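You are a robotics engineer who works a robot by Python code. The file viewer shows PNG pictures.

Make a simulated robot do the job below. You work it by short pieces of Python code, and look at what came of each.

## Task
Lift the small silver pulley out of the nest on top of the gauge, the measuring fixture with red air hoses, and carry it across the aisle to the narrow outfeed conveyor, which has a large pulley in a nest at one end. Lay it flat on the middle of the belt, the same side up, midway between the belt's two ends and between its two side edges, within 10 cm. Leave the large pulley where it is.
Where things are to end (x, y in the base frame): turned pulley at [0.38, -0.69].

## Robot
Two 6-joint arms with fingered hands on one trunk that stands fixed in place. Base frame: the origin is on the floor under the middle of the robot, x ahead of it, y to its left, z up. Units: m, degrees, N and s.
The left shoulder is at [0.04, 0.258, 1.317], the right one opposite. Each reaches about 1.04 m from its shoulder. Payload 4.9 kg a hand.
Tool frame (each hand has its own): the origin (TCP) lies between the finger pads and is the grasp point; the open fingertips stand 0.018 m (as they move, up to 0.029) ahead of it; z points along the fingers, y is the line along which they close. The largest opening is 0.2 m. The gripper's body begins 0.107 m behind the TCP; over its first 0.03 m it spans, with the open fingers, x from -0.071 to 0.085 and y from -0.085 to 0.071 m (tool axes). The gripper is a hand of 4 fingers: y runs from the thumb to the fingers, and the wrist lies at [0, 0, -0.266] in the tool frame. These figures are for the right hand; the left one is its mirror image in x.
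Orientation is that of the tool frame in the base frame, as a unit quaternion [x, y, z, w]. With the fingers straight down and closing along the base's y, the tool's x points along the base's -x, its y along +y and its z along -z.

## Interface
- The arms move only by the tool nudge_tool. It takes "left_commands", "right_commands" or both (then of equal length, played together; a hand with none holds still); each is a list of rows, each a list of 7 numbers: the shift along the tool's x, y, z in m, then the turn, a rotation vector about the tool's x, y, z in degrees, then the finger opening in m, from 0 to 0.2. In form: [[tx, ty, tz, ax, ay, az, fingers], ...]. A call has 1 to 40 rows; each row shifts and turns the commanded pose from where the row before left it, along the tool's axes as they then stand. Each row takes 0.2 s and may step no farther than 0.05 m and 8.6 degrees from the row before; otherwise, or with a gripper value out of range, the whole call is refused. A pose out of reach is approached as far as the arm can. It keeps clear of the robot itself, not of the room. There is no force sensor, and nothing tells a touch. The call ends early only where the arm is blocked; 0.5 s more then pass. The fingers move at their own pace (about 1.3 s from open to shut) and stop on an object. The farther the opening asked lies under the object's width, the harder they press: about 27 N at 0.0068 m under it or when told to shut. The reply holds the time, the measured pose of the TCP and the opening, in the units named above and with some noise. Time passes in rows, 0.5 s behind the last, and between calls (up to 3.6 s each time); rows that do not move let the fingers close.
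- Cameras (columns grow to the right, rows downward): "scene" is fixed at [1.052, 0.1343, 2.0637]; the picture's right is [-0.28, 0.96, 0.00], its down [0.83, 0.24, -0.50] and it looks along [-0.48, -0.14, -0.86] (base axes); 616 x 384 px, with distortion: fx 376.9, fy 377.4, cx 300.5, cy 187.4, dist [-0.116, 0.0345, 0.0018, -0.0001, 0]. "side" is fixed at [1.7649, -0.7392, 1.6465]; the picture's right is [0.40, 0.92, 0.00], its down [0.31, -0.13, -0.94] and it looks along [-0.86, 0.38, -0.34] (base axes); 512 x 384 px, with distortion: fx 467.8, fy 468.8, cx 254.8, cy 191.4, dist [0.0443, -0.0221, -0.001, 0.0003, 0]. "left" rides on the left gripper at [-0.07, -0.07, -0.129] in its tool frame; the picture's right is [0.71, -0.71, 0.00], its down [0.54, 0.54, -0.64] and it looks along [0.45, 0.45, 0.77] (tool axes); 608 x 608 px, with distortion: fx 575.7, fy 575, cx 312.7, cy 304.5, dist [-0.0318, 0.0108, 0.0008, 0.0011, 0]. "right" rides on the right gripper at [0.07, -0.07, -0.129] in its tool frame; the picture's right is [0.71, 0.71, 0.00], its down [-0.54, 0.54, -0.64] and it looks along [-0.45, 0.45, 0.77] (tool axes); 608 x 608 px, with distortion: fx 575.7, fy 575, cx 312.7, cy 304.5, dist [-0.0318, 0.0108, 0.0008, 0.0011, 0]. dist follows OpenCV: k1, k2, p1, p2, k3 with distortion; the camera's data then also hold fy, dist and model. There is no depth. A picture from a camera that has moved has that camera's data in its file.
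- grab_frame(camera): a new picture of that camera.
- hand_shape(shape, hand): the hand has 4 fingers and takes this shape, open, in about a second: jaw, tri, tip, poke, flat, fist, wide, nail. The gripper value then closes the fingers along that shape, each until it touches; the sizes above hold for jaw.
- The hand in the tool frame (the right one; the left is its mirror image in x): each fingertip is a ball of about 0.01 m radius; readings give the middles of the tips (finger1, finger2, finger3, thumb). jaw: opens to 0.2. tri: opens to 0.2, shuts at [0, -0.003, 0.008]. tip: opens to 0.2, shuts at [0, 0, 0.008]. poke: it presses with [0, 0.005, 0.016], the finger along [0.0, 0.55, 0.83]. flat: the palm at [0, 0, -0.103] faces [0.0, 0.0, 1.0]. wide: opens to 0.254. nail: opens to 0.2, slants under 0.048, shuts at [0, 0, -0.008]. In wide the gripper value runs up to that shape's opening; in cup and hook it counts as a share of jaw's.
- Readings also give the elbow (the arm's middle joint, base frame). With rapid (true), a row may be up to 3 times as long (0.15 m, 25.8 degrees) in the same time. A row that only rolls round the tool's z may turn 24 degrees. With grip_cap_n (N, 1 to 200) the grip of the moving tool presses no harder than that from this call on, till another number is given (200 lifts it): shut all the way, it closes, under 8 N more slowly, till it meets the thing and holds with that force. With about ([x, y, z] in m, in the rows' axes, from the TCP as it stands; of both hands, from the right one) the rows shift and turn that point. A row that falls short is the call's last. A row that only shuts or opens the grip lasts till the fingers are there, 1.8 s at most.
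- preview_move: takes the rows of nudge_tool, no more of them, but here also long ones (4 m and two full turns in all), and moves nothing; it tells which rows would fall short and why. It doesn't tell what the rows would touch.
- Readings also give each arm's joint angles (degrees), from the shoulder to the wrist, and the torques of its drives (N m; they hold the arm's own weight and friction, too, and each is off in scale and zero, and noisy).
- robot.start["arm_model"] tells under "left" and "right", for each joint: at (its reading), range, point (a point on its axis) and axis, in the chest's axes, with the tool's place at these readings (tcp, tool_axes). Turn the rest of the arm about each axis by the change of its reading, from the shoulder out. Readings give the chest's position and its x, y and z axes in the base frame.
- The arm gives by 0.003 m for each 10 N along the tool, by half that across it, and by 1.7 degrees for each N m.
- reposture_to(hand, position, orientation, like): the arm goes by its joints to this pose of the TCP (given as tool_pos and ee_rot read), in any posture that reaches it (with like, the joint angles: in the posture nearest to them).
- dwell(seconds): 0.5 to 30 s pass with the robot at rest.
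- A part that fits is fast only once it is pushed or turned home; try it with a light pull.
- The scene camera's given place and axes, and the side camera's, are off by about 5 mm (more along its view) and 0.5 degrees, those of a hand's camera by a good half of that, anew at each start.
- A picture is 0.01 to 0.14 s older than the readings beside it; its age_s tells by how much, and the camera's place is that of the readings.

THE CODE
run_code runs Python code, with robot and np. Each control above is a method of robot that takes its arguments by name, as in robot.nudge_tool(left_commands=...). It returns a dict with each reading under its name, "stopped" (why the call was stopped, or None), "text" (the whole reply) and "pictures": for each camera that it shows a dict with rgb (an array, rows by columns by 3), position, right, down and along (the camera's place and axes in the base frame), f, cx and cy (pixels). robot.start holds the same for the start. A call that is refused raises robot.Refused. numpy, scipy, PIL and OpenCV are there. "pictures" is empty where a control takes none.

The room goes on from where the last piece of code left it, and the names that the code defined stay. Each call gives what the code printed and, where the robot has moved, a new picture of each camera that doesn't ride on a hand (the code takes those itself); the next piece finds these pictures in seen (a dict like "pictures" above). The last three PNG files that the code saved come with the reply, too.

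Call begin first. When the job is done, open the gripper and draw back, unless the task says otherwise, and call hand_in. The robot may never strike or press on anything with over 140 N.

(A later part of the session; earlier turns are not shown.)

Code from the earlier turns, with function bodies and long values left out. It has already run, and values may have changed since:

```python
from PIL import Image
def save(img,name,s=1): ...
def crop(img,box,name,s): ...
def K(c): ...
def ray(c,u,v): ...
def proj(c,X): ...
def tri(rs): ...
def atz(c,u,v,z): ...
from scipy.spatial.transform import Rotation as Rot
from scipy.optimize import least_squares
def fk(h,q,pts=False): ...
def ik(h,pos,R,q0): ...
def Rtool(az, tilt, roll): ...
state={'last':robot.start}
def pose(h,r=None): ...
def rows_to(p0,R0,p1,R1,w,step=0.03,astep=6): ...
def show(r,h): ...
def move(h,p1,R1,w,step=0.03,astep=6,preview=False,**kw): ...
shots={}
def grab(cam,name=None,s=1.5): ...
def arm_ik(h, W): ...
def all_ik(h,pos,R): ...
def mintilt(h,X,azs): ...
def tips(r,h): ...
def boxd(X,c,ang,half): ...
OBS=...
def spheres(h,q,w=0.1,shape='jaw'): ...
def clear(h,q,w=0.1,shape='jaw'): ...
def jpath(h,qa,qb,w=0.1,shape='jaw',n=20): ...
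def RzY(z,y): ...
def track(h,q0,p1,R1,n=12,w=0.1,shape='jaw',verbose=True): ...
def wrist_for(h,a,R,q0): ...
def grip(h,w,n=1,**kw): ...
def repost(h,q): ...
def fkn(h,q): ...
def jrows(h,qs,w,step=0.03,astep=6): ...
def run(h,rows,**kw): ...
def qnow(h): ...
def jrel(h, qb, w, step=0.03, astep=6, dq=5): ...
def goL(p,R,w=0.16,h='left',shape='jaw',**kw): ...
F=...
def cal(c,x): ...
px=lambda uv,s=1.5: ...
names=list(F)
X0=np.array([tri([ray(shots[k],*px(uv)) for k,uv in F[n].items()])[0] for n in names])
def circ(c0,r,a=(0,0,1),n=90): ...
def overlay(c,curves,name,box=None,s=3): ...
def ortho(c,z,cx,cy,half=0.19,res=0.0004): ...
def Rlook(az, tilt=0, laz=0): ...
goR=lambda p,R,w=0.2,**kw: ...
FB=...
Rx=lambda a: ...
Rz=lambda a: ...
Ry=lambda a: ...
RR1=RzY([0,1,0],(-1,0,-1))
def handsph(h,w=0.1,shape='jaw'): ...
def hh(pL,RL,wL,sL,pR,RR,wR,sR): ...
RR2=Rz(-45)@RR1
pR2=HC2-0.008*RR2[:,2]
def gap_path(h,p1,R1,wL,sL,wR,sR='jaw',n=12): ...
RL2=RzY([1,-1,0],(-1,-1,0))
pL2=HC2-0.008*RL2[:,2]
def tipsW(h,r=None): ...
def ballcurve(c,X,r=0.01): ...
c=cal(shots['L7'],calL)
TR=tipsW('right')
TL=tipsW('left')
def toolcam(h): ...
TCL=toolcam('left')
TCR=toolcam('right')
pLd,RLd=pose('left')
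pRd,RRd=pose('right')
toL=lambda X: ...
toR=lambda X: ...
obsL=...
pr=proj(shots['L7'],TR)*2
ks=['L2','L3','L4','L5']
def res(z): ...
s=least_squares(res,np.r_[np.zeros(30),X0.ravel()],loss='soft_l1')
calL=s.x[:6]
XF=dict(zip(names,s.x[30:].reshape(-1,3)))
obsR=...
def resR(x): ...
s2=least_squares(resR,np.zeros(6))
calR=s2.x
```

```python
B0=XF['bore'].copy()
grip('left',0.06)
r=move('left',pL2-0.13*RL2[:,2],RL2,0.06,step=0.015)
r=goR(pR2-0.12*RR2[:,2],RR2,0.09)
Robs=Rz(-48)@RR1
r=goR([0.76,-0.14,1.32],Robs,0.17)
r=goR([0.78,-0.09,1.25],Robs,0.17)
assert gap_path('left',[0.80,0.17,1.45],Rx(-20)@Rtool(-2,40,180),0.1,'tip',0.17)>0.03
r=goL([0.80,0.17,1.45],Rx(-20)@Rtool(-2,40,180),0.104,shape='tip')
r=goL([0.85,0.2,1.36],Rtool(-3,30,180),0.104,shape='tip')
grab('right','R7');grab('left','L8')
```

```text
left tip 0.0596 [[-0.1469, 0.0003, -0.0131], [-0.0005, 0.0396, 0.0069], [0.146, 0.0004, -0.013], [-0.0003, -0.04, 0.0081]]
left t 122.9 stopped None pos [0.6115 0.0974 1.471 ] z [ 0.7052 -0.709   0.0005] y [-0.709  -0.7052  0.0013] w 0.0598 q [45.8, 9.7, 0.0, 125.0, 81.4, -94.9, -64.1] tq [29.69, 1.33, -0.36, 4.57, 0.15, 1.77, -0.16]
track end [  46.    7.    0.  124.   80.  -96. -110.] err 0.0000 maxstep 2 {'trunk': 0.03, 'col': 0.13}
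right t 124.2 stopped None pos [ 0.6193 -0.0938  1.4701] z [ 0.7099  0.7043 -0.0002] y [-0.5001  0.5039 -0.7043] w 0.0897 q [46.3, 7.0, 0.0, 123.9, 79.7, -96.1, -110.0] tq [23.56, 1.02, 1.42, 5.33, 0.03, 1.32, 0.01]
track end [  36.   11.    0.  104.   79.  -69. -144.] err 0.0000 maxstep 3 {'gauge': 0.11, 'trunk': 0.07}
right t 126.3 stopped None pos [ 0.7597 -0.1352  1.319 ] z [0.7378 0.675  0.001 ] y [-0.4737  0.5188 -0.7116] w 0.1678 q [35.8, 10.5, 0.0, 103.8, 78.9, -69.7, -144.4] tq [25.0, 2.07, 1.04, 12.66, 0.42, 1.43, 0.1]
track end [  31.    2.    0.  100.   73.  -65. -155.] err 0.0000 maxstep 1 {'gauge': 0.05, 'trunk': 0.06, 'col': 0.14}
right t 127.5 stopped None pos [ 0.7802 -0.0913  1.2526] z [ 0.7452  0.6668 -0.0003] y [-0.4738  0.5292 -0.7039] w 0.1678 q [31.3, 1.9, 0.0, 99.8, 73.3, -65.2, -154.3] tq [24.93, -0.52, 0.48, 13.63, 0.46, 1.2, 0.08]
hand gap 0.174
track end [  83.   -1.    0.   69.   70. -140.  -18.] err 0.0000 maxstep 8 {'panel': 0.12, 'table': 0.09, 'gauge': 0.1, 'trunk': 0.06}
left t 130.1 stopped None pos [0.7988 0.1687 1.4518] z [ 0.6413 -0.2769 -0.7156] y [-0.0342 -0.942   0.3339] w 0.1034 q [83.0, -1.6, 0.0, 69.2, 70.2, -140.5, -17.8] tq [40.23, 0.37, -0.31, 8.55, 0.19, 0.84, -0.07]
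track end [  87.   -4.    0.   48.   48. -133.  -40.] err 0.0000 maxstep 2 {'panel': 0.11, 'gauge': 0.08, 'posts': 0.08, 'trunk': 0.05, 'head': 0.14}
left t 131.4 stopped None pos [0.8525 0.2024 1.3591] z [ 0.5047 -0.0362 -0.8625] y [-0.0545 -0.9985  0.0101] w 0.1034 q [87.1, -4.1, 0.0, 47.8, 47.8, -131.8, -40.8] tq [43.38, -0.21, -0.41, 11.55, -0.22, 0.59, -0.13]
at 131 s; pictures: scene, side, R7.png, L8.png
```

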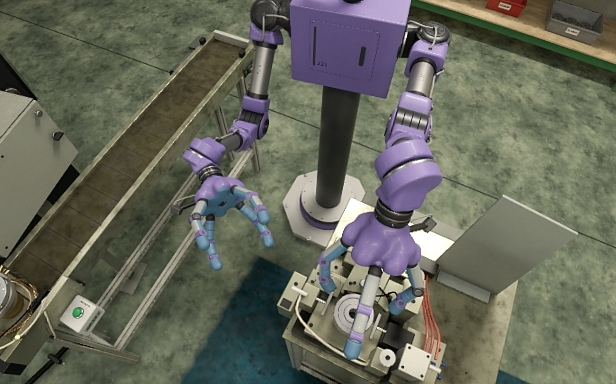

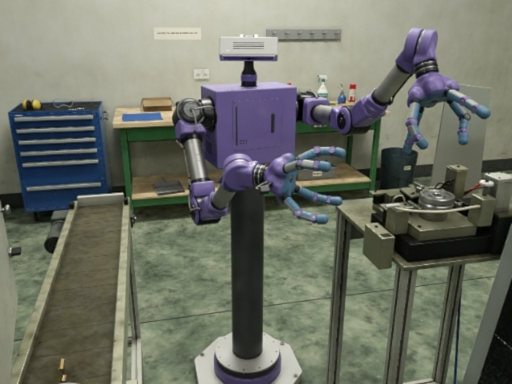

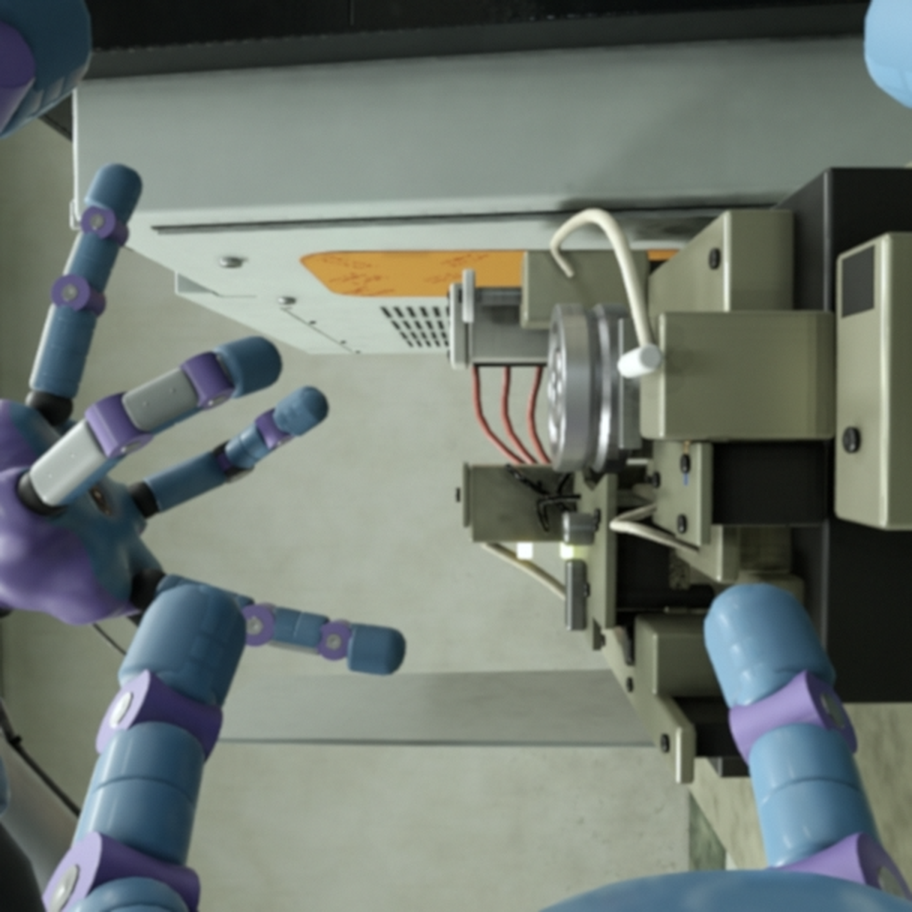

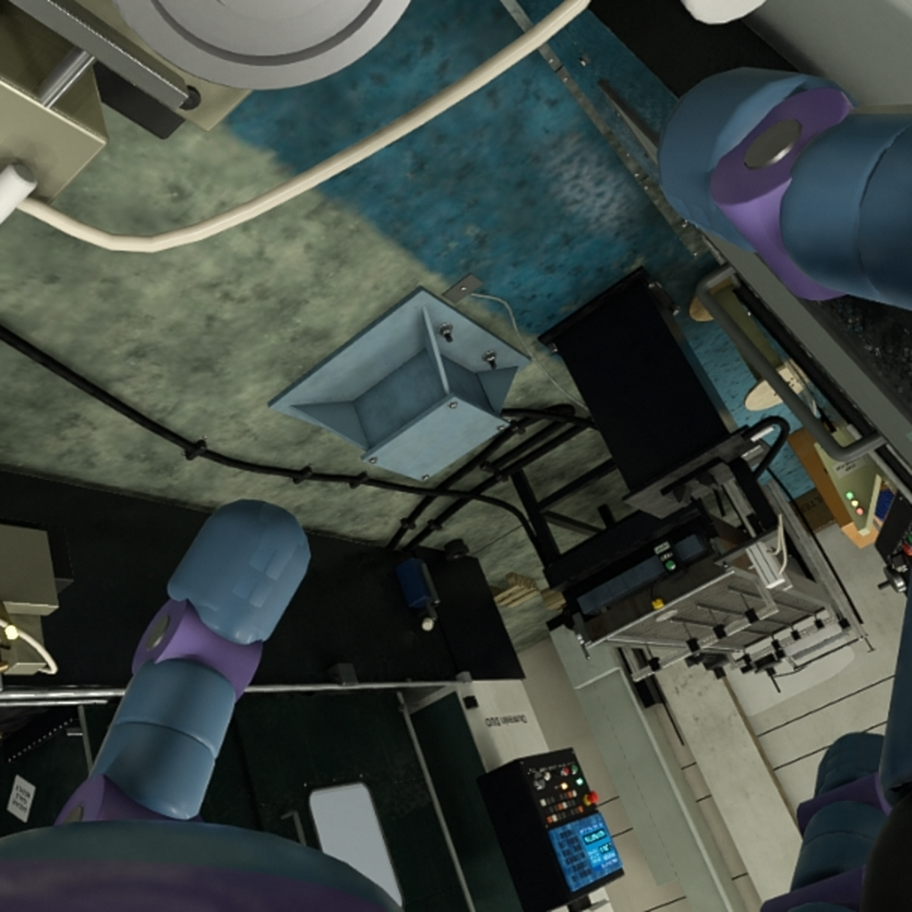

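```python
c6=cal(shots['R6'],calR);c7=cal(shots['R7'],calR)
print(tri([ray(c6,*px((640,118),2)),ray(c7,*px((231,263)))]),tri([ray(c6,*px((637,218),2)),ray(c7,*px((286,300)))]))
print('post screw',tri([ray(c7,*px((457,494))),ray(cal(shots['L2'],calL),*px((258,609)))]))
print('bore',tri([ray(c7,*px((557,386))),ray(cal(shots['L2'],calL),*px((528,397)))]))
def side(name,curves=(),box=(120,100,520,540),s=3):
    c=cal(grab('right'),calR); shots[name]=c
    overlay(c,list(curves) or [np.array([[0,0,0.]])],name+'.png',box,s)
    Image.open(name+'.png').rotate(-90,expand=True).save(name+'.png'); return c
Rpick=Rtool(-3,13.5,180)
tipmid=B0-[0,0,0.007]; ppick=tipmid-0.008*Rpick[:,2]
Hs=handsph('left',0.104,'tip')[:68]; XS=Hs[:,:3]@Rpick.T+ppick
side('a',[np.vstack([circ(B0,0.045),circ(B0-[0,0,0.036],0.045)]),np.vstack([ballcurve(c7,X,0.011) for X in XS[[15,32,49,66,7,24,41,58]]]),np.vstack([ballcurve(c7,X) for X in tipsW('left')])])
print(XS[[15,32,49,66,7,24,41,58]])
print(ik('left',ppick,Rpick,qnow('left')))
rows=rows_to(*pose('left'),ppick+[0,0,0.04],Rtool(-3,17,180),0.104)+rows_to(ppick+[0,0,0.04],Rtool(-3,17,180),ppick,Rpick,0.104,step=0.008)
print(robot.preview_move(left_commands=rows)['text'])
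```

```text
(array([1.0301, 0.4732, 1.4619]), [np.float64(0.00023806432893380344), np.float64(0.00023806432893404592)]) (array([1.0703, 0.6947, 1.4616]), [np.float64(0.00037514873313471164), np.float64(0.00037514873313460506)])
post screw (array([0.8108, 0.3176, 1.2611]), [np.float64(0.0009405191793676479), np.float64(0.0009405191793674193)])
bore (array([0.8569, 0.2059, 1.2058]), [np.float64(0.000526502510985746), np.float64(0.0005265025109857319)])
[[0.9941 0.1985 1.2532]
 [0.854  0.1438 1.1987]
 [0.7106 0.2134 1.1851]
 [0.8605 0.2676 1.1987]
 [0.9355 0.2016 1.2929]
 [0.8377 0.1206 1.2616]
 [0.7448 0.2116 1.247 ]
 [0.8467 0.2924 1.2616]]
(array([  89.756 ,   -3.7236,    0.    ,   21.9264,   41.6268, -121.5776,  -47.504 ]), np.float64(9.09577180581409e-16))
every row is in reach
left fingertips at the last pose, as now bent (base frame): [[0.71, 0.213, 1.184], [0.854, 0.145, 1.197], [0.994, 0.199, 1.252], [0.86, 0.268, 1.198]]
at 131 s; pictures: scene, side, a.png
```

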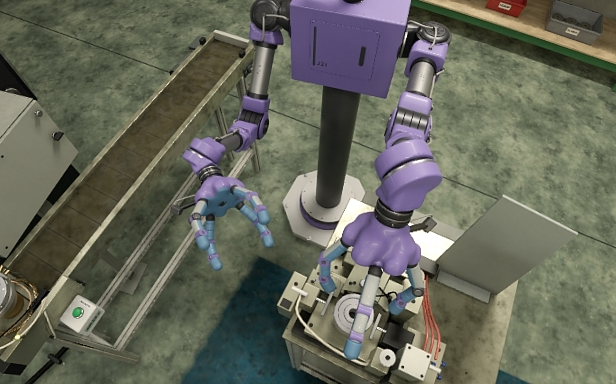

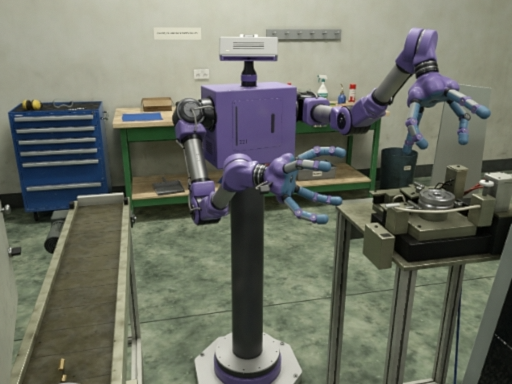

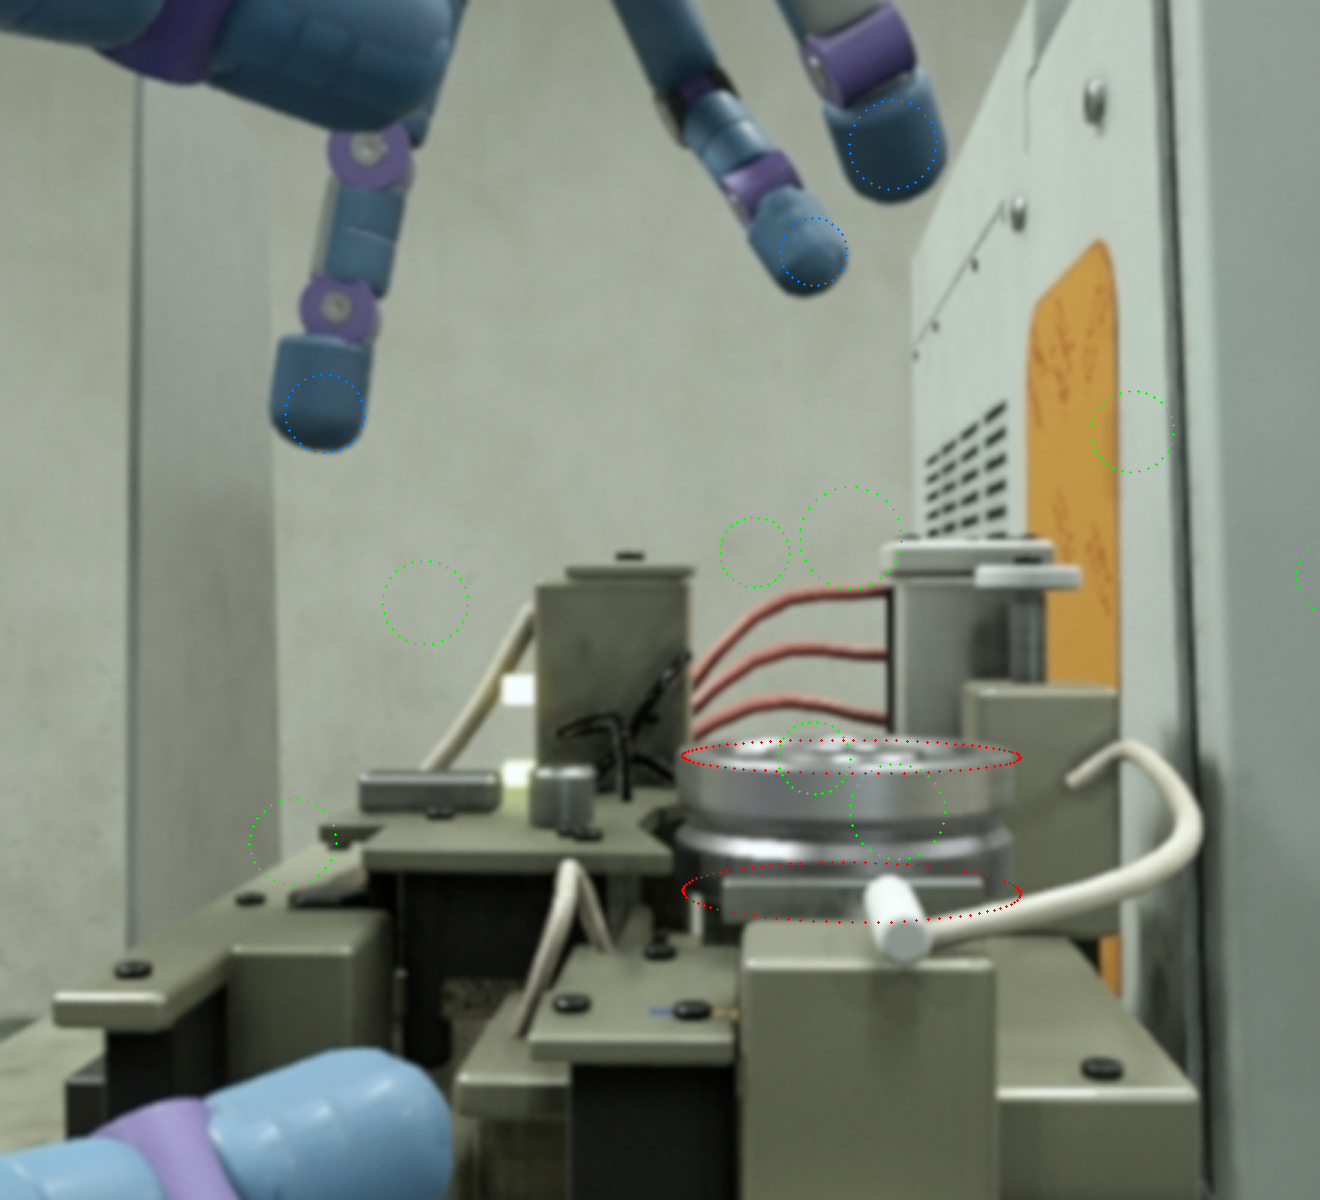

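```python
o,d=ray(c7,*px((400,203))); n_=np.array([0.984,-0.178,0]); X=o+d*((np.array([1.03,0.473,1.46])-o)@n_)/(d@n_); print('cabinet corner',X)
OBS['cab2']=(tuple(np.r_[X[:2]+0.3*n_[:2]+0.4*np.array([0.178,0.984]),0.85]),-10.2,(0.3,0.4,0.85))
Rpick=Rtool(-2,13,180); tipmid=B0-[0,0,0.0075]; ppick=tipmid-0.008*Rpick[:,2]
print(clear('left',ik('left',ppick,Rpick,qnow('left'))[0],0.104,'tip'))
if X[1]>0.26:
    Ra=Rtool(-2,16.5,180)
    r=goL(tipmid+[0,0,0.04]-0.008*Ra[:,2],Ra,0.104,shape='tip',step=0.015,astep=3)
    c=side('a',[np.vstack([ballcurve(c7,X) for X in tipsW('left')])])
    c=cal(grab('left','L9'),calL); overlay(c,[circ(B0,0.045),circ(B0,0.011),np.vstack([ballcurve(c,X) for X in tipsW('left')])],'L9.png',s=2)
```

```text
cabinet corner [0.9951 0.2798 1.2973]
{'panel': 0.12321646345079706, 'table': 0.12486261840881353, 'gauge': -0.03513738159118622, 'posts': -0.03326355214319142, 'conv': 0.8292817747588345, 'trunk': 0.05221458446502485, 'head': 0.13527817147977278, 'col': 0.1893880678135531, 'cab': 1.124924879424383, 'cab2': 0.06643774593231096}
track end [  89.   -4.    0.   28.   44. -126.  -44.] err 0.0000 maxstep 3 {'panel': 0.12, 'gauge': -0.0, 'posts': -0.02, 'trunk': 0.05, 'head': 0.14, 'cab2': 0.07}
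left t 133.5 stopped None pos [0.855  0.2047 1.2461] z [ 0.2851 -0.0038 -0.9585] y [-0.0393 -0.9992 -0.0077] w 0.1034 q [89.0, -4.0, 0.0, 28.9, 43.9, -126.5, -43.7] tq [44.99, 0.0, -0.45, 12.71, -0.13, 0.19, -0.02]
at 134 s; pictures: scene, side, a.png, L9.png
```

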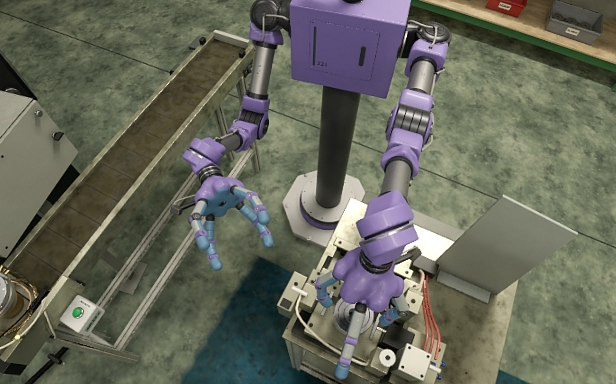

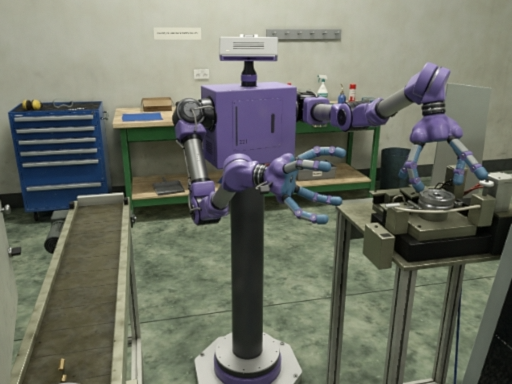

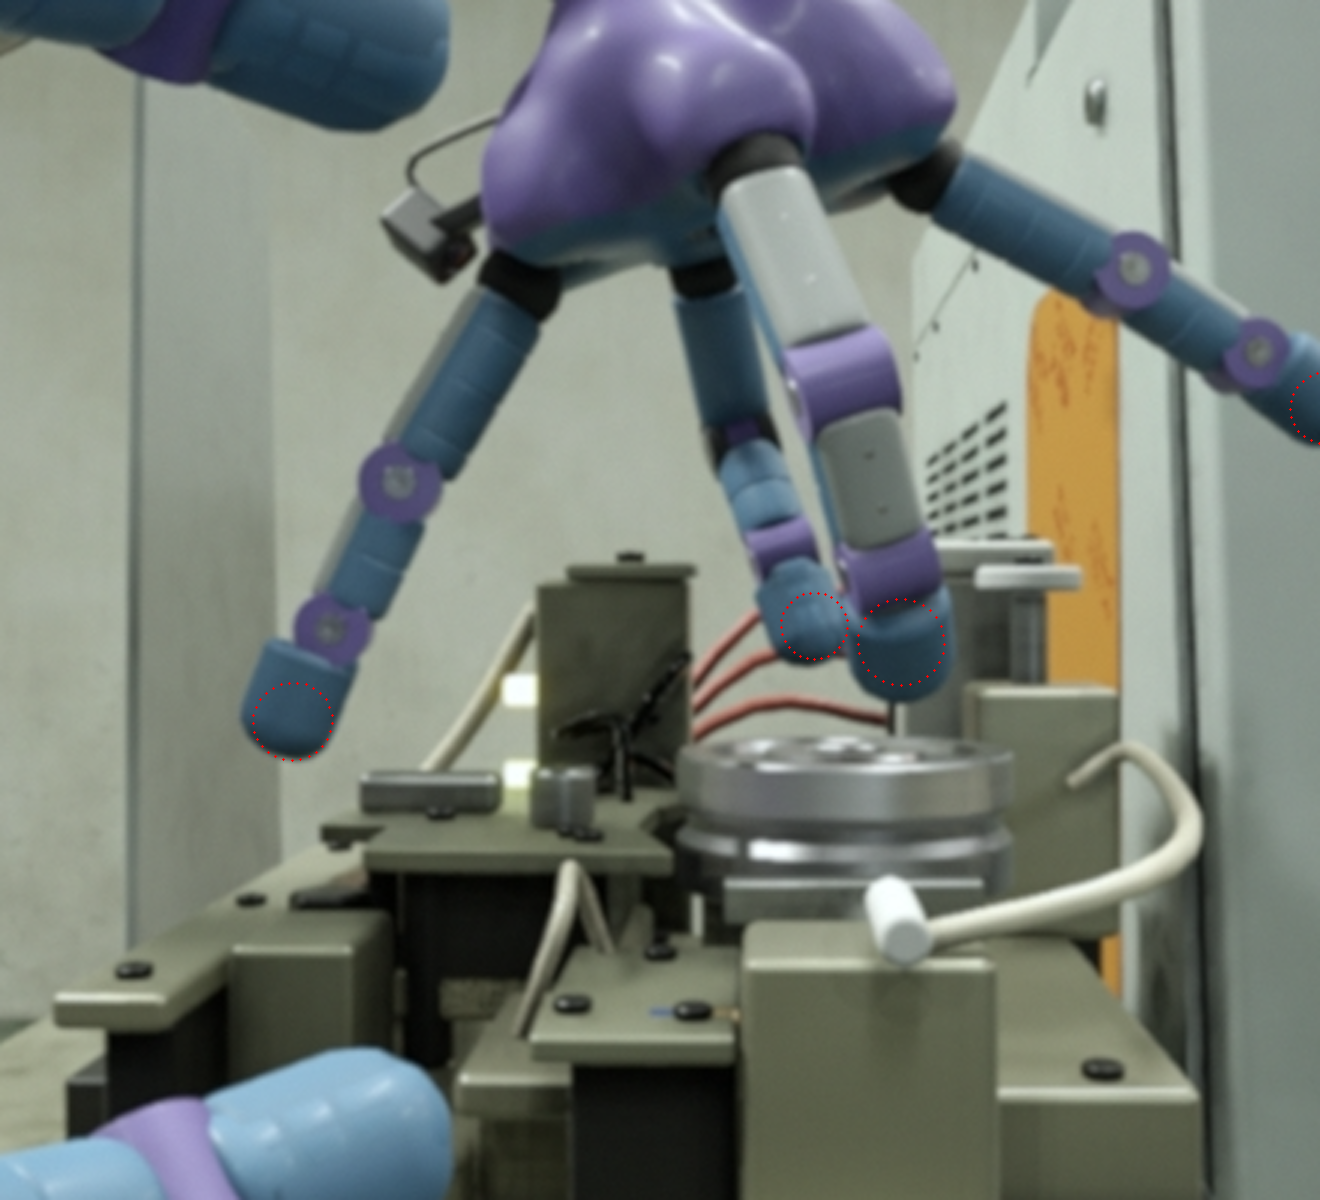

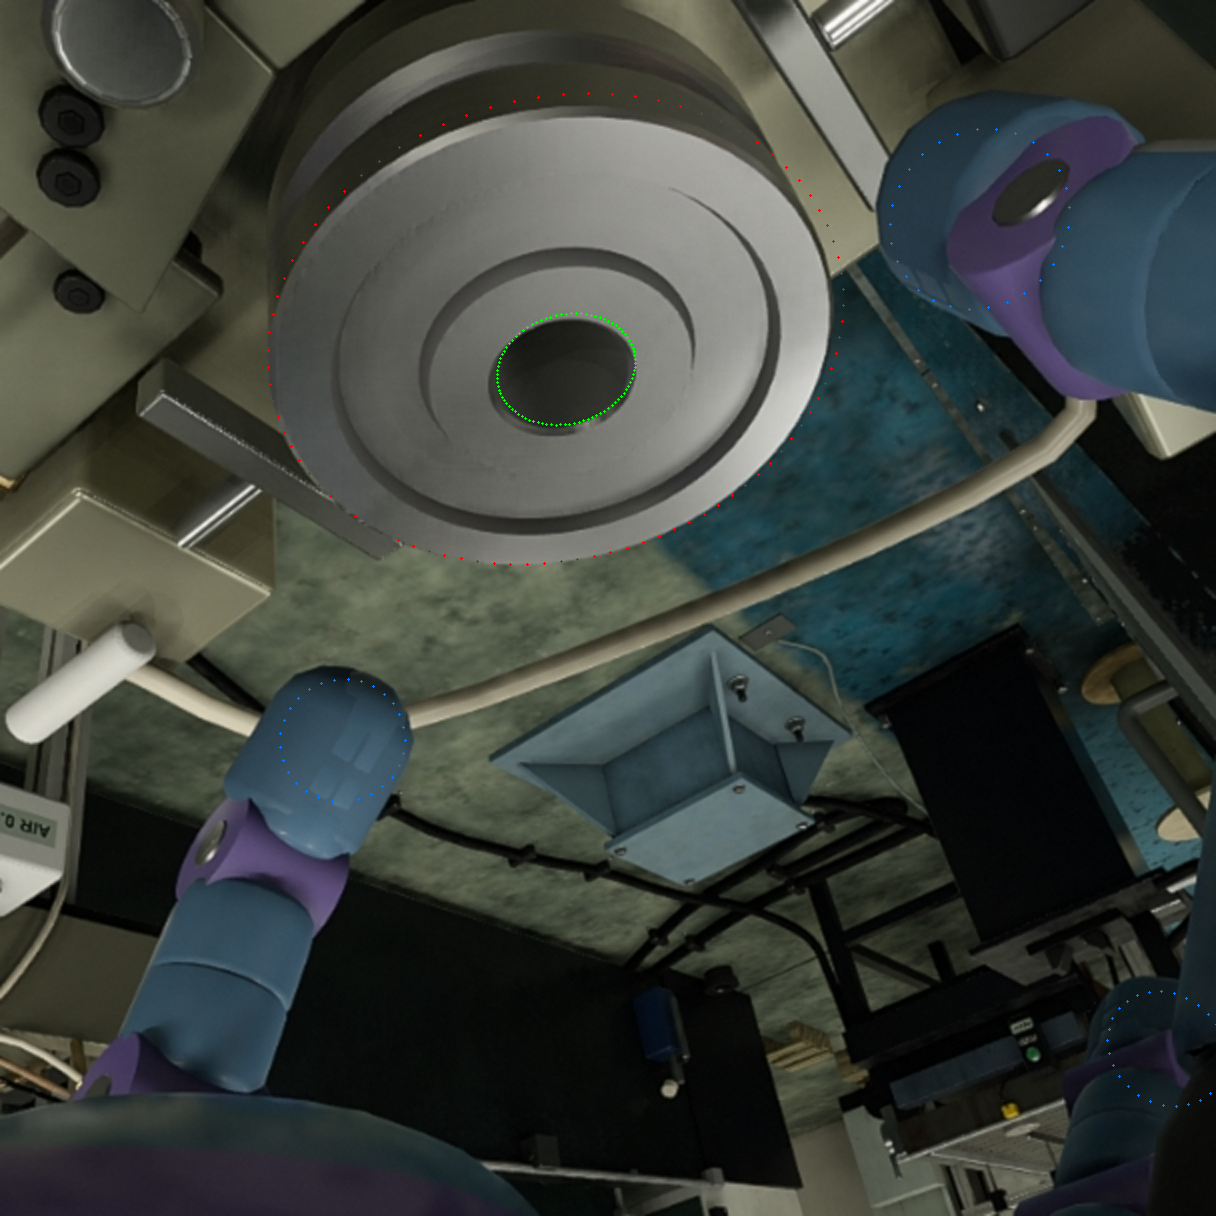

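```python
def tipto(h,X,R,w,**kw): return move(h,np.array(X)-0.008*R[:,2],R,w,**kw)
r=tipto('left',tipmid+[0,0,0.008],Rtool(-2,13.7,180),0.104,step=0.006,astep=2)
print(tipsW('left'))
c=side('a',[np.vstack([ballcurve(c7,X) for X in tipsW('left')])])
c=cal(grab('left','L10'),calL); overlay(c,[circ(B0,0.044),circ(B0,0.011),np.vstack([ballcurve(c,X) for X in tipsW('left')])],'L10.png',s=2)
```

```text
left t 135.0 stopped None pos [0.8549 0.2067 1.2129] z [ 0.2381 -0.0093 -0.9712] y [-0.0285 -0.9996  0.0026] w 0.1034 q [89.8, -3.8, 0.0, 22.9, 42.2, -122.9, -45.5] tq [46.59, 0.83, -0.59, 13.46, -0.23, 0.28, -0.1]
[[0.7092 0.2105 1.1906]
 [0.8549 0.1457 1.2057]
 [0.9935 0.2025 1.2603]
 [0.8589 0.2687 1.2052]]
at 135 s; pictures: scene, side, a.png, L10.png
```

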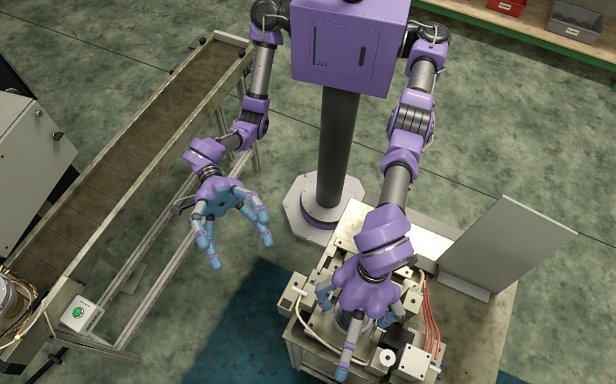

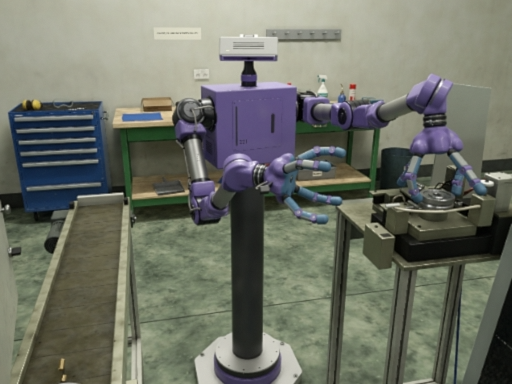

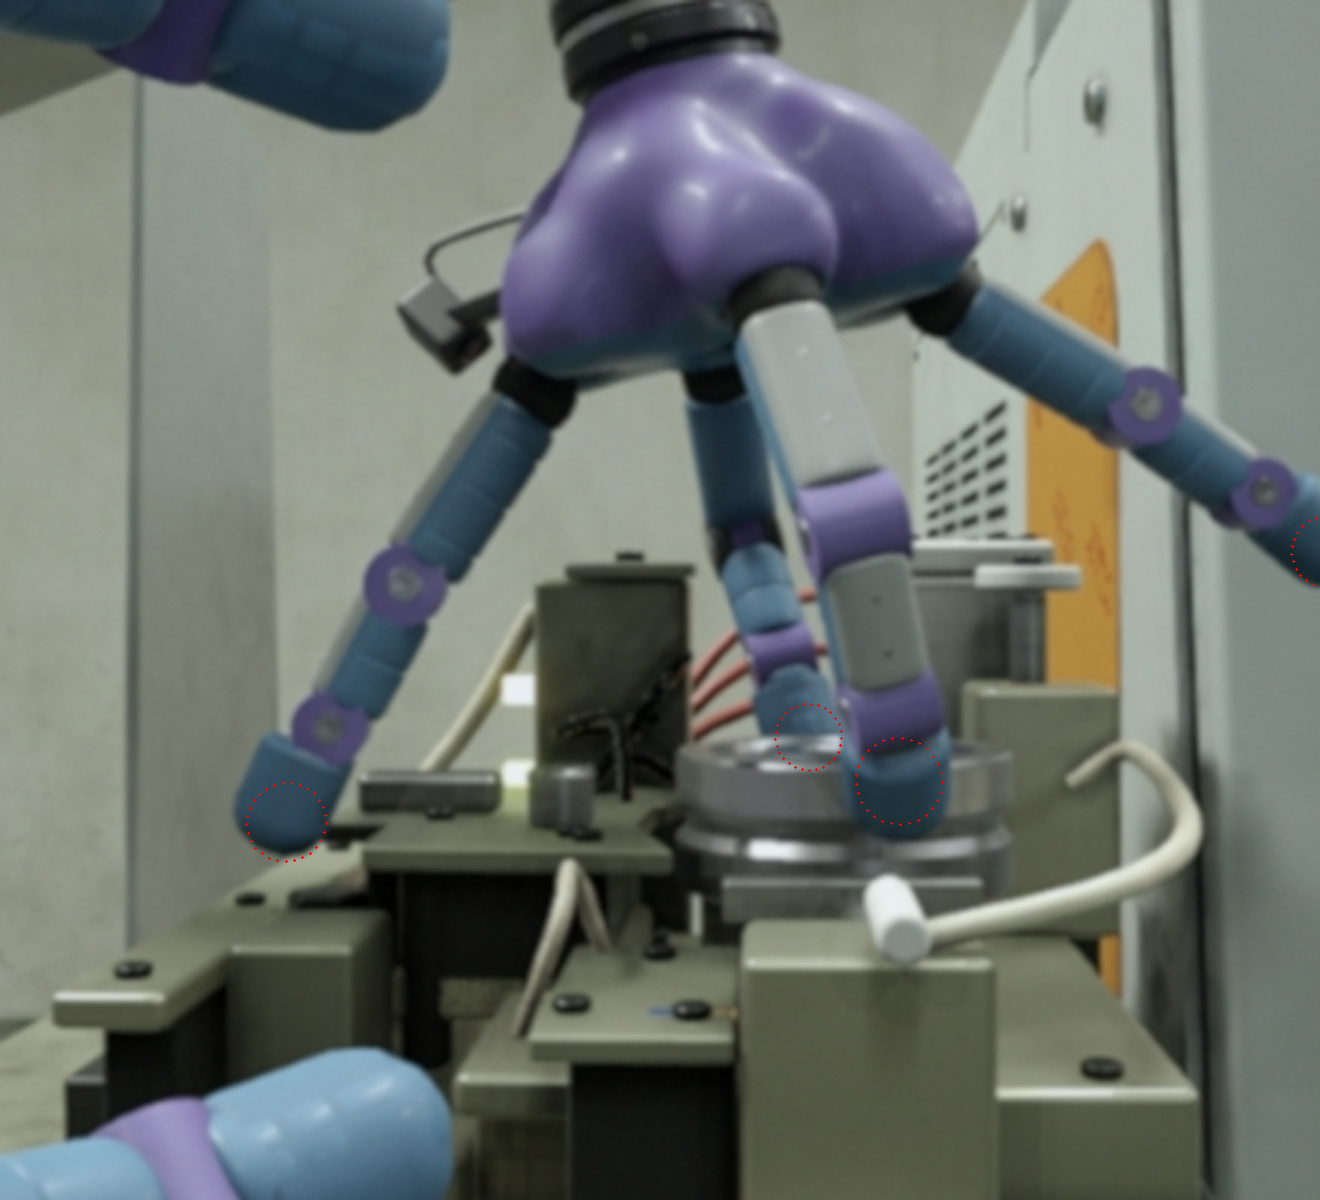

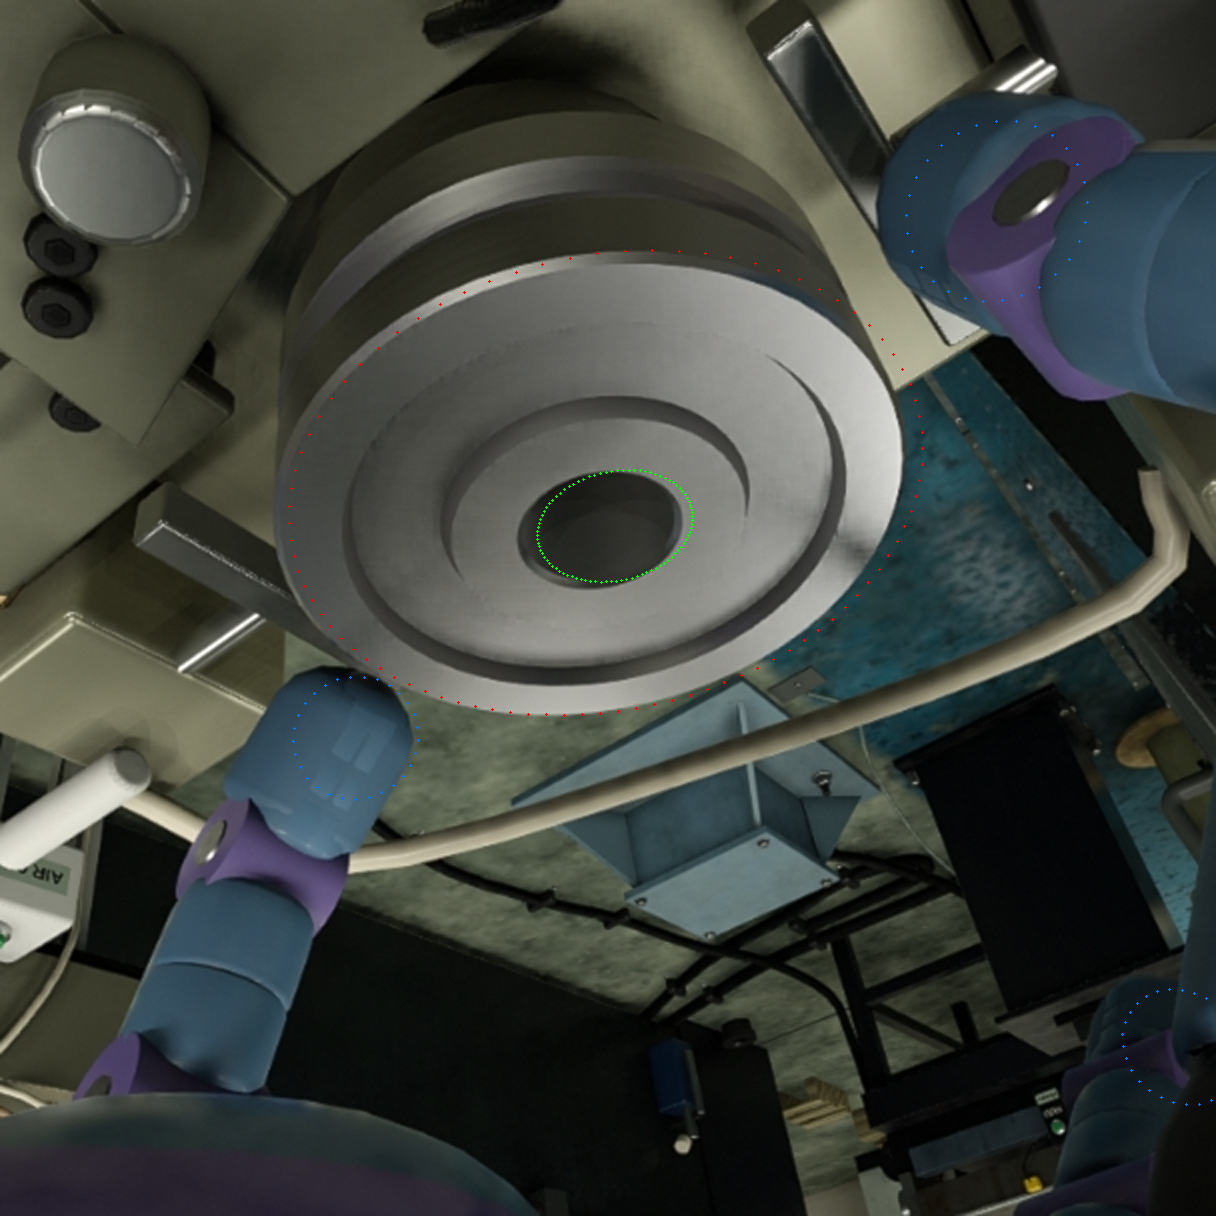

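```python
CTL=cal(TCL,calL);CTR=cal(TCR,calR)
def fitcirc(c,sets,X0_,a0,wa=None):
    # sets: list of (pixel list, radius, offset along the axis)
    a0=np.array(a0,float);u=np.cross(a0,[0.3,1,0.2]);u/=np.linalg.norm(u);v=np.cross(a0,u)
    def f(z):
        a=a0+z[3]*u+z[4]*v;a/=np.linalg.norm(a);o=[]
        for pts,rad,off in sets:
            uv=proj(c,circ(z[:3]+off*a,rad,a,720))
            for p in pts:
                d=np.linalg.norm(uv-p,axis=1);i=d.argmin();t=uv[(i+1)%719]-uv[(i-1)%719];t/=np.linalg.norm(t)
                o.append((p-uv[i])@np.array([t[1],-t[0]]))
        return np.r_[o,(z[3:]/np.radians(wa) if wa else [])]
    s=least_squares(f,np.r_[X0_,0,0],x_scale=[.001]*3+[.01]*2,diff_step=None,loss='soft_l1')
    a=a0+s.x[3]*u+s.x[4]*v; return s.x[:3],a/np.linalg.norm(a),np.sqrt(np.mean(s.fun**2))
rim=[px(p,2) for p in [(275,520),(400,318),(600,252),(760,275),(850,335),(902,450),(880,540),(800,632),(680,695),(550,715),(420,697),(330,645),(285,580)]]
p,R=pose('left')
for rad in [0.044,0.045]:
    Xc,a,e=fitcirc(CTL,[(rim,rad,-0.0005)],(B0-p)@R,R.T@[0,0,1.],wa=0.5); print(rad,Xc,R@Xc+p,R@a,e)
```

```text
0.044 [0.0006 0.0016 0.0066] [0.857  0.205  1.2067] [-0.0061  0.0062  1.    ] 0.6353892417190268
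0.045 [0.0021 0.0032 0.0096] [0.8591 0.2033 1.2041] [-0.0061  0.0062  1.    ] 0.6353892507526673
at 135 s; pictures: none, as the robot has not moved
```

```python
tipmid=np.array([0.8572,0.2050,1.1980])
r=tipto('left',tipmid,Rtool(-2,13.0,180),0.104,step=0.003,astep=2)
print(tipsW('left'))
c=side('a',[np.vstack([ballcurve(c7,X) for X in tipsW('left')])])
grab('left','L11')
r=robot.dwell(seconds=0.5); state['last']=r; tq_empty=np.array(r['left_joint torques']); print(tq_empty)
```

```text
left t 136.1 stopped None pos [0.8557 0.2054 1.2057] z [ 0.2246 -0.0036 -0.9744] y [-0.0318 -0.9995 -0.0036] w 0.1034 q [91.8, -4.0, 0.0, 18.0, 40.0, -119.4, -47.4] tq [46.05, 0.31, -0.35, 14.01, -0.18, 0.22, -0.02]
[[0.7097 0.2098 1.1855]
 [0.8554 0.1444 1.1981]
 [0.995  0.2004 1.2512]
 [0.8598 0.2674 1.1983]]
[45.68  0.79 -0.35 13.37 -0.16  0.19 -0.06]
at 137 s; pictures: scene, side, a.png, L11.png
```

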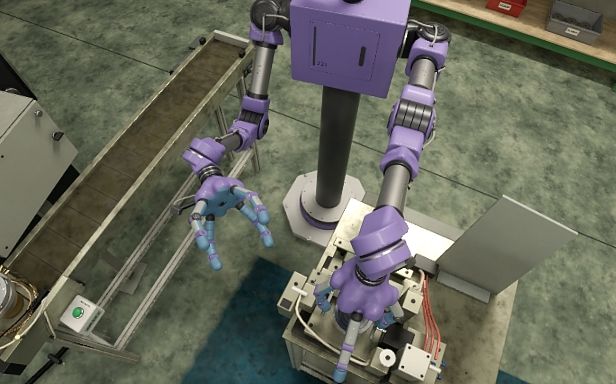

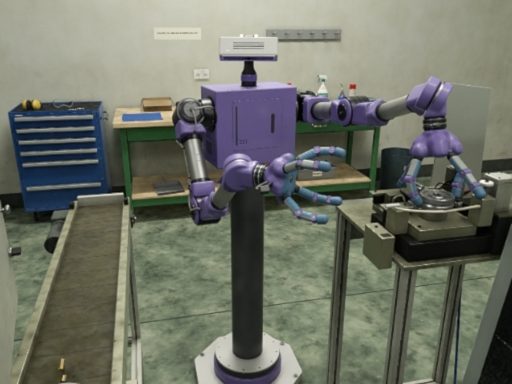

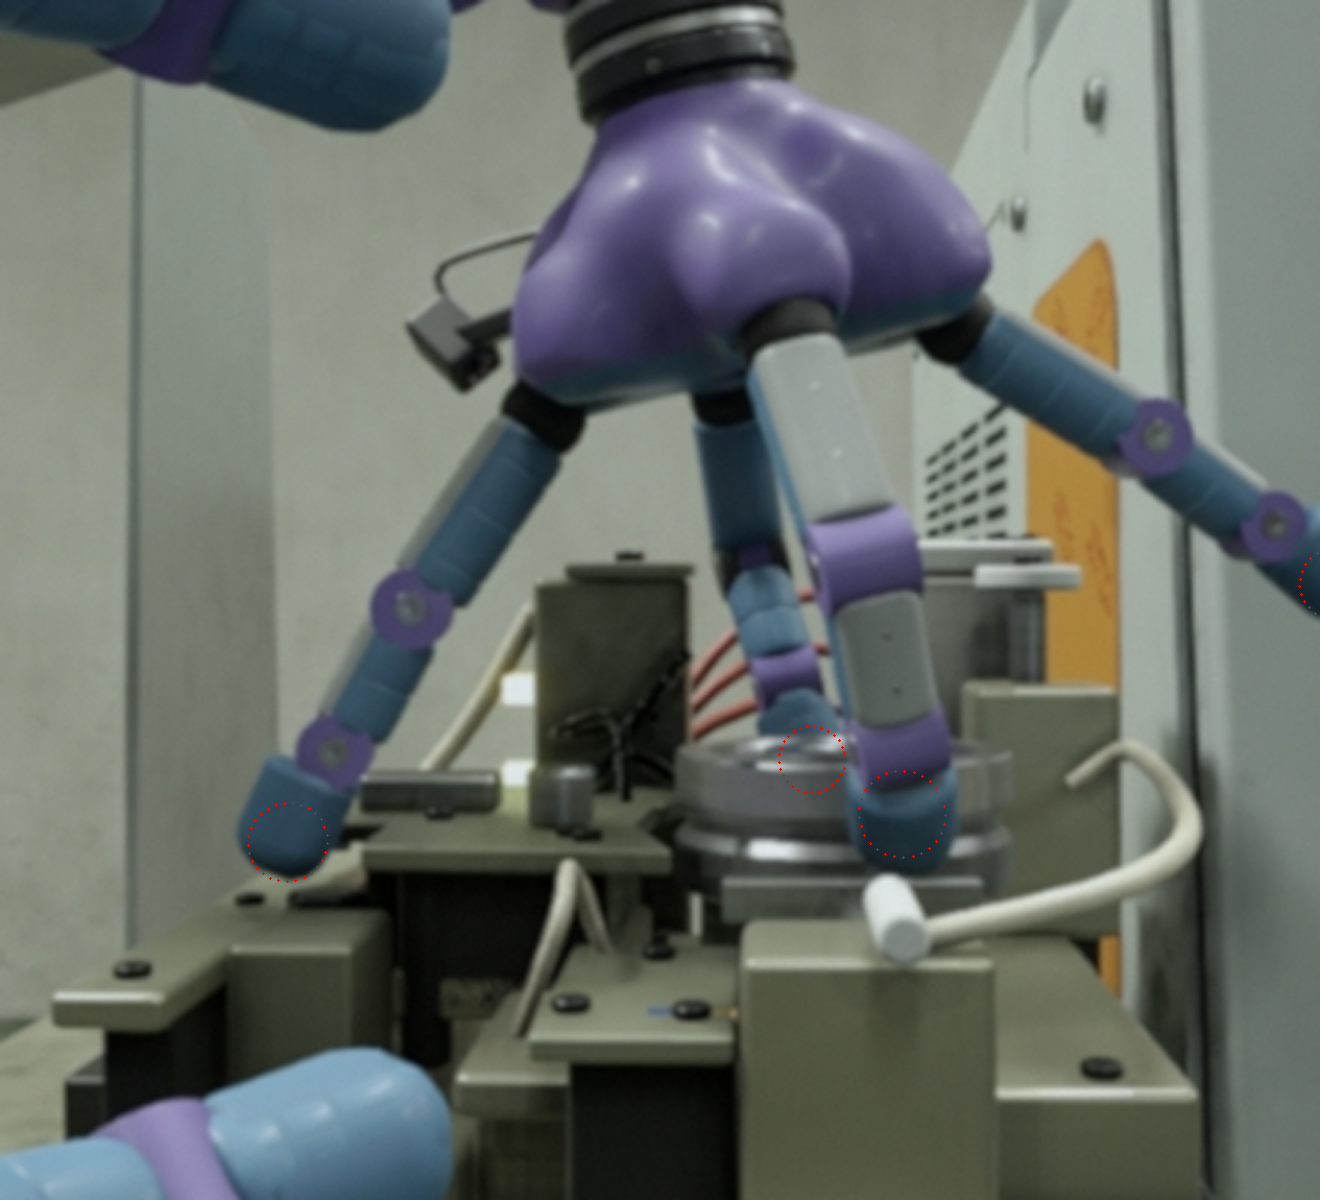

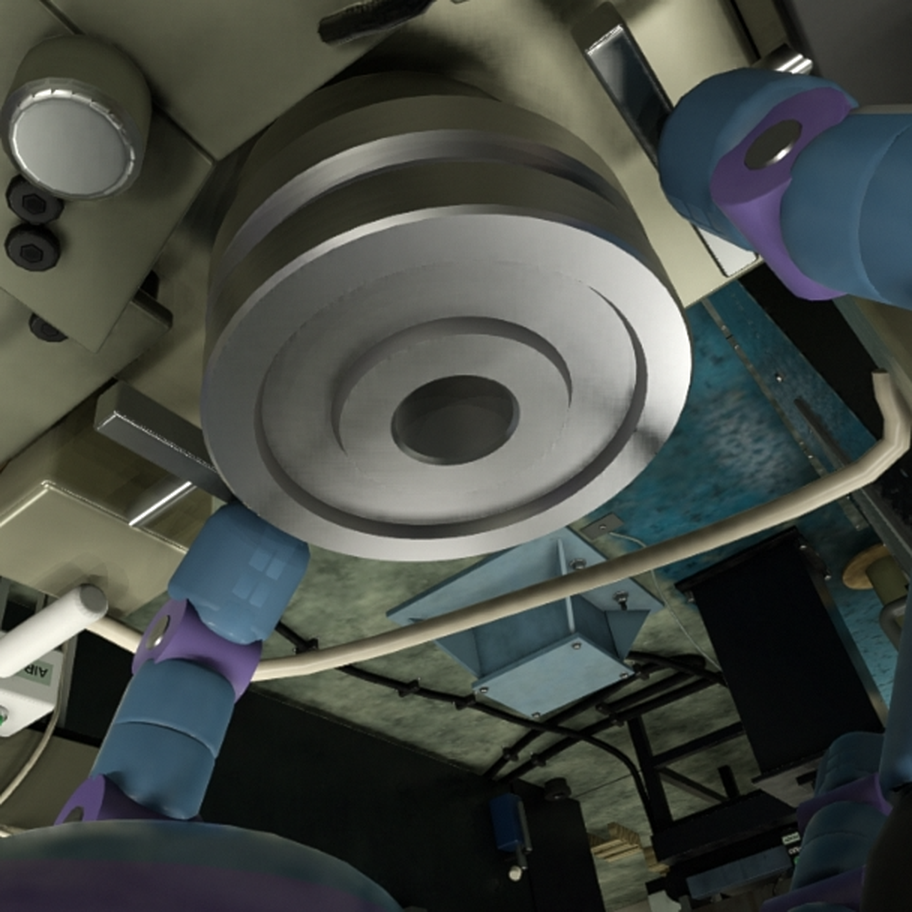

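```python
def shiftW(h,dW,w,n=1,rotW=None,**kw):
    p,R=pose(h); R1=R if rotW is None else rotW@R
    rv=Rot.from_matrix(R.T@R1).as_rotvec(); rows=[]
    for i in range(n):
        rows.append([*map(float,R.T@(np.array(dW)/n)),*map(float,np.degrees(rv/n)),float(w)]); R=R@Rot.from_rotvec(rv/n).as_matrix()
    return run(h,rows,**kw)
r=shiftW('left',[-0.001,0,-0.0005],0.104)
grip('left',0.094); grip('left',0.07); r=robot.dwell(seconds=0.8); state['last']=r; tips(r,'left'); show(r,'left')
c=side('a',[np.vstack([ballcurve(c7,X) for X in tipsW('left')])])
grab('left','L12')
```

```text
left t 137.1 stopped None pos [0.8548 0.2059 1.2046] z [ 0.2204 -0.008  -0.9754] y [-0.0362 -0.9993 -0.    ] w 0.1034 q [91.8, -3.8, 0.0, 17.7, 40.3, -119.5, -47.6] tq [47.15, -0.05, -0.43, 13.18, -0.11, 0.14, -0.03]
left tip 0.0932 [[-0.1455, 0.0, -0.0146], [-0.0006, 0.0572, 0.009], [0.146, 0.0004, -0.013], [0.0, -0.0568, 0.0087]]
left tip 0.0846 [[-0.1373, -0.0003, -0.0051], [0.0, 0.0513, 0.008], [0.1298, -0.0001, 0.0006], [0.0006, -0.0514, 0.0079]]
left tip 0.0845 [[-0.1355, -0.0003, -0.0042], [0.0, 0.0513, 0.008], [0.1205, -0.0004, 0.0037], [0.0006, -0.0514, 0.0079]]
left t 140.1 stopped None pos [0.8511 0.2045 1.2051] z [ 0.2009 -0.0054 -0.9796] y [-0.034  -0.9994 -0.0014] w 0.0845 q [93.1, -3.8, 0.0, 15.4, 40.4, -119.6, -47.6] tq [46.42, 1.35, -0.52, 13.46, -0.21, 0.86, -0.02]
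at 140 s; pictures: scene, side, a.png, L12.png
```

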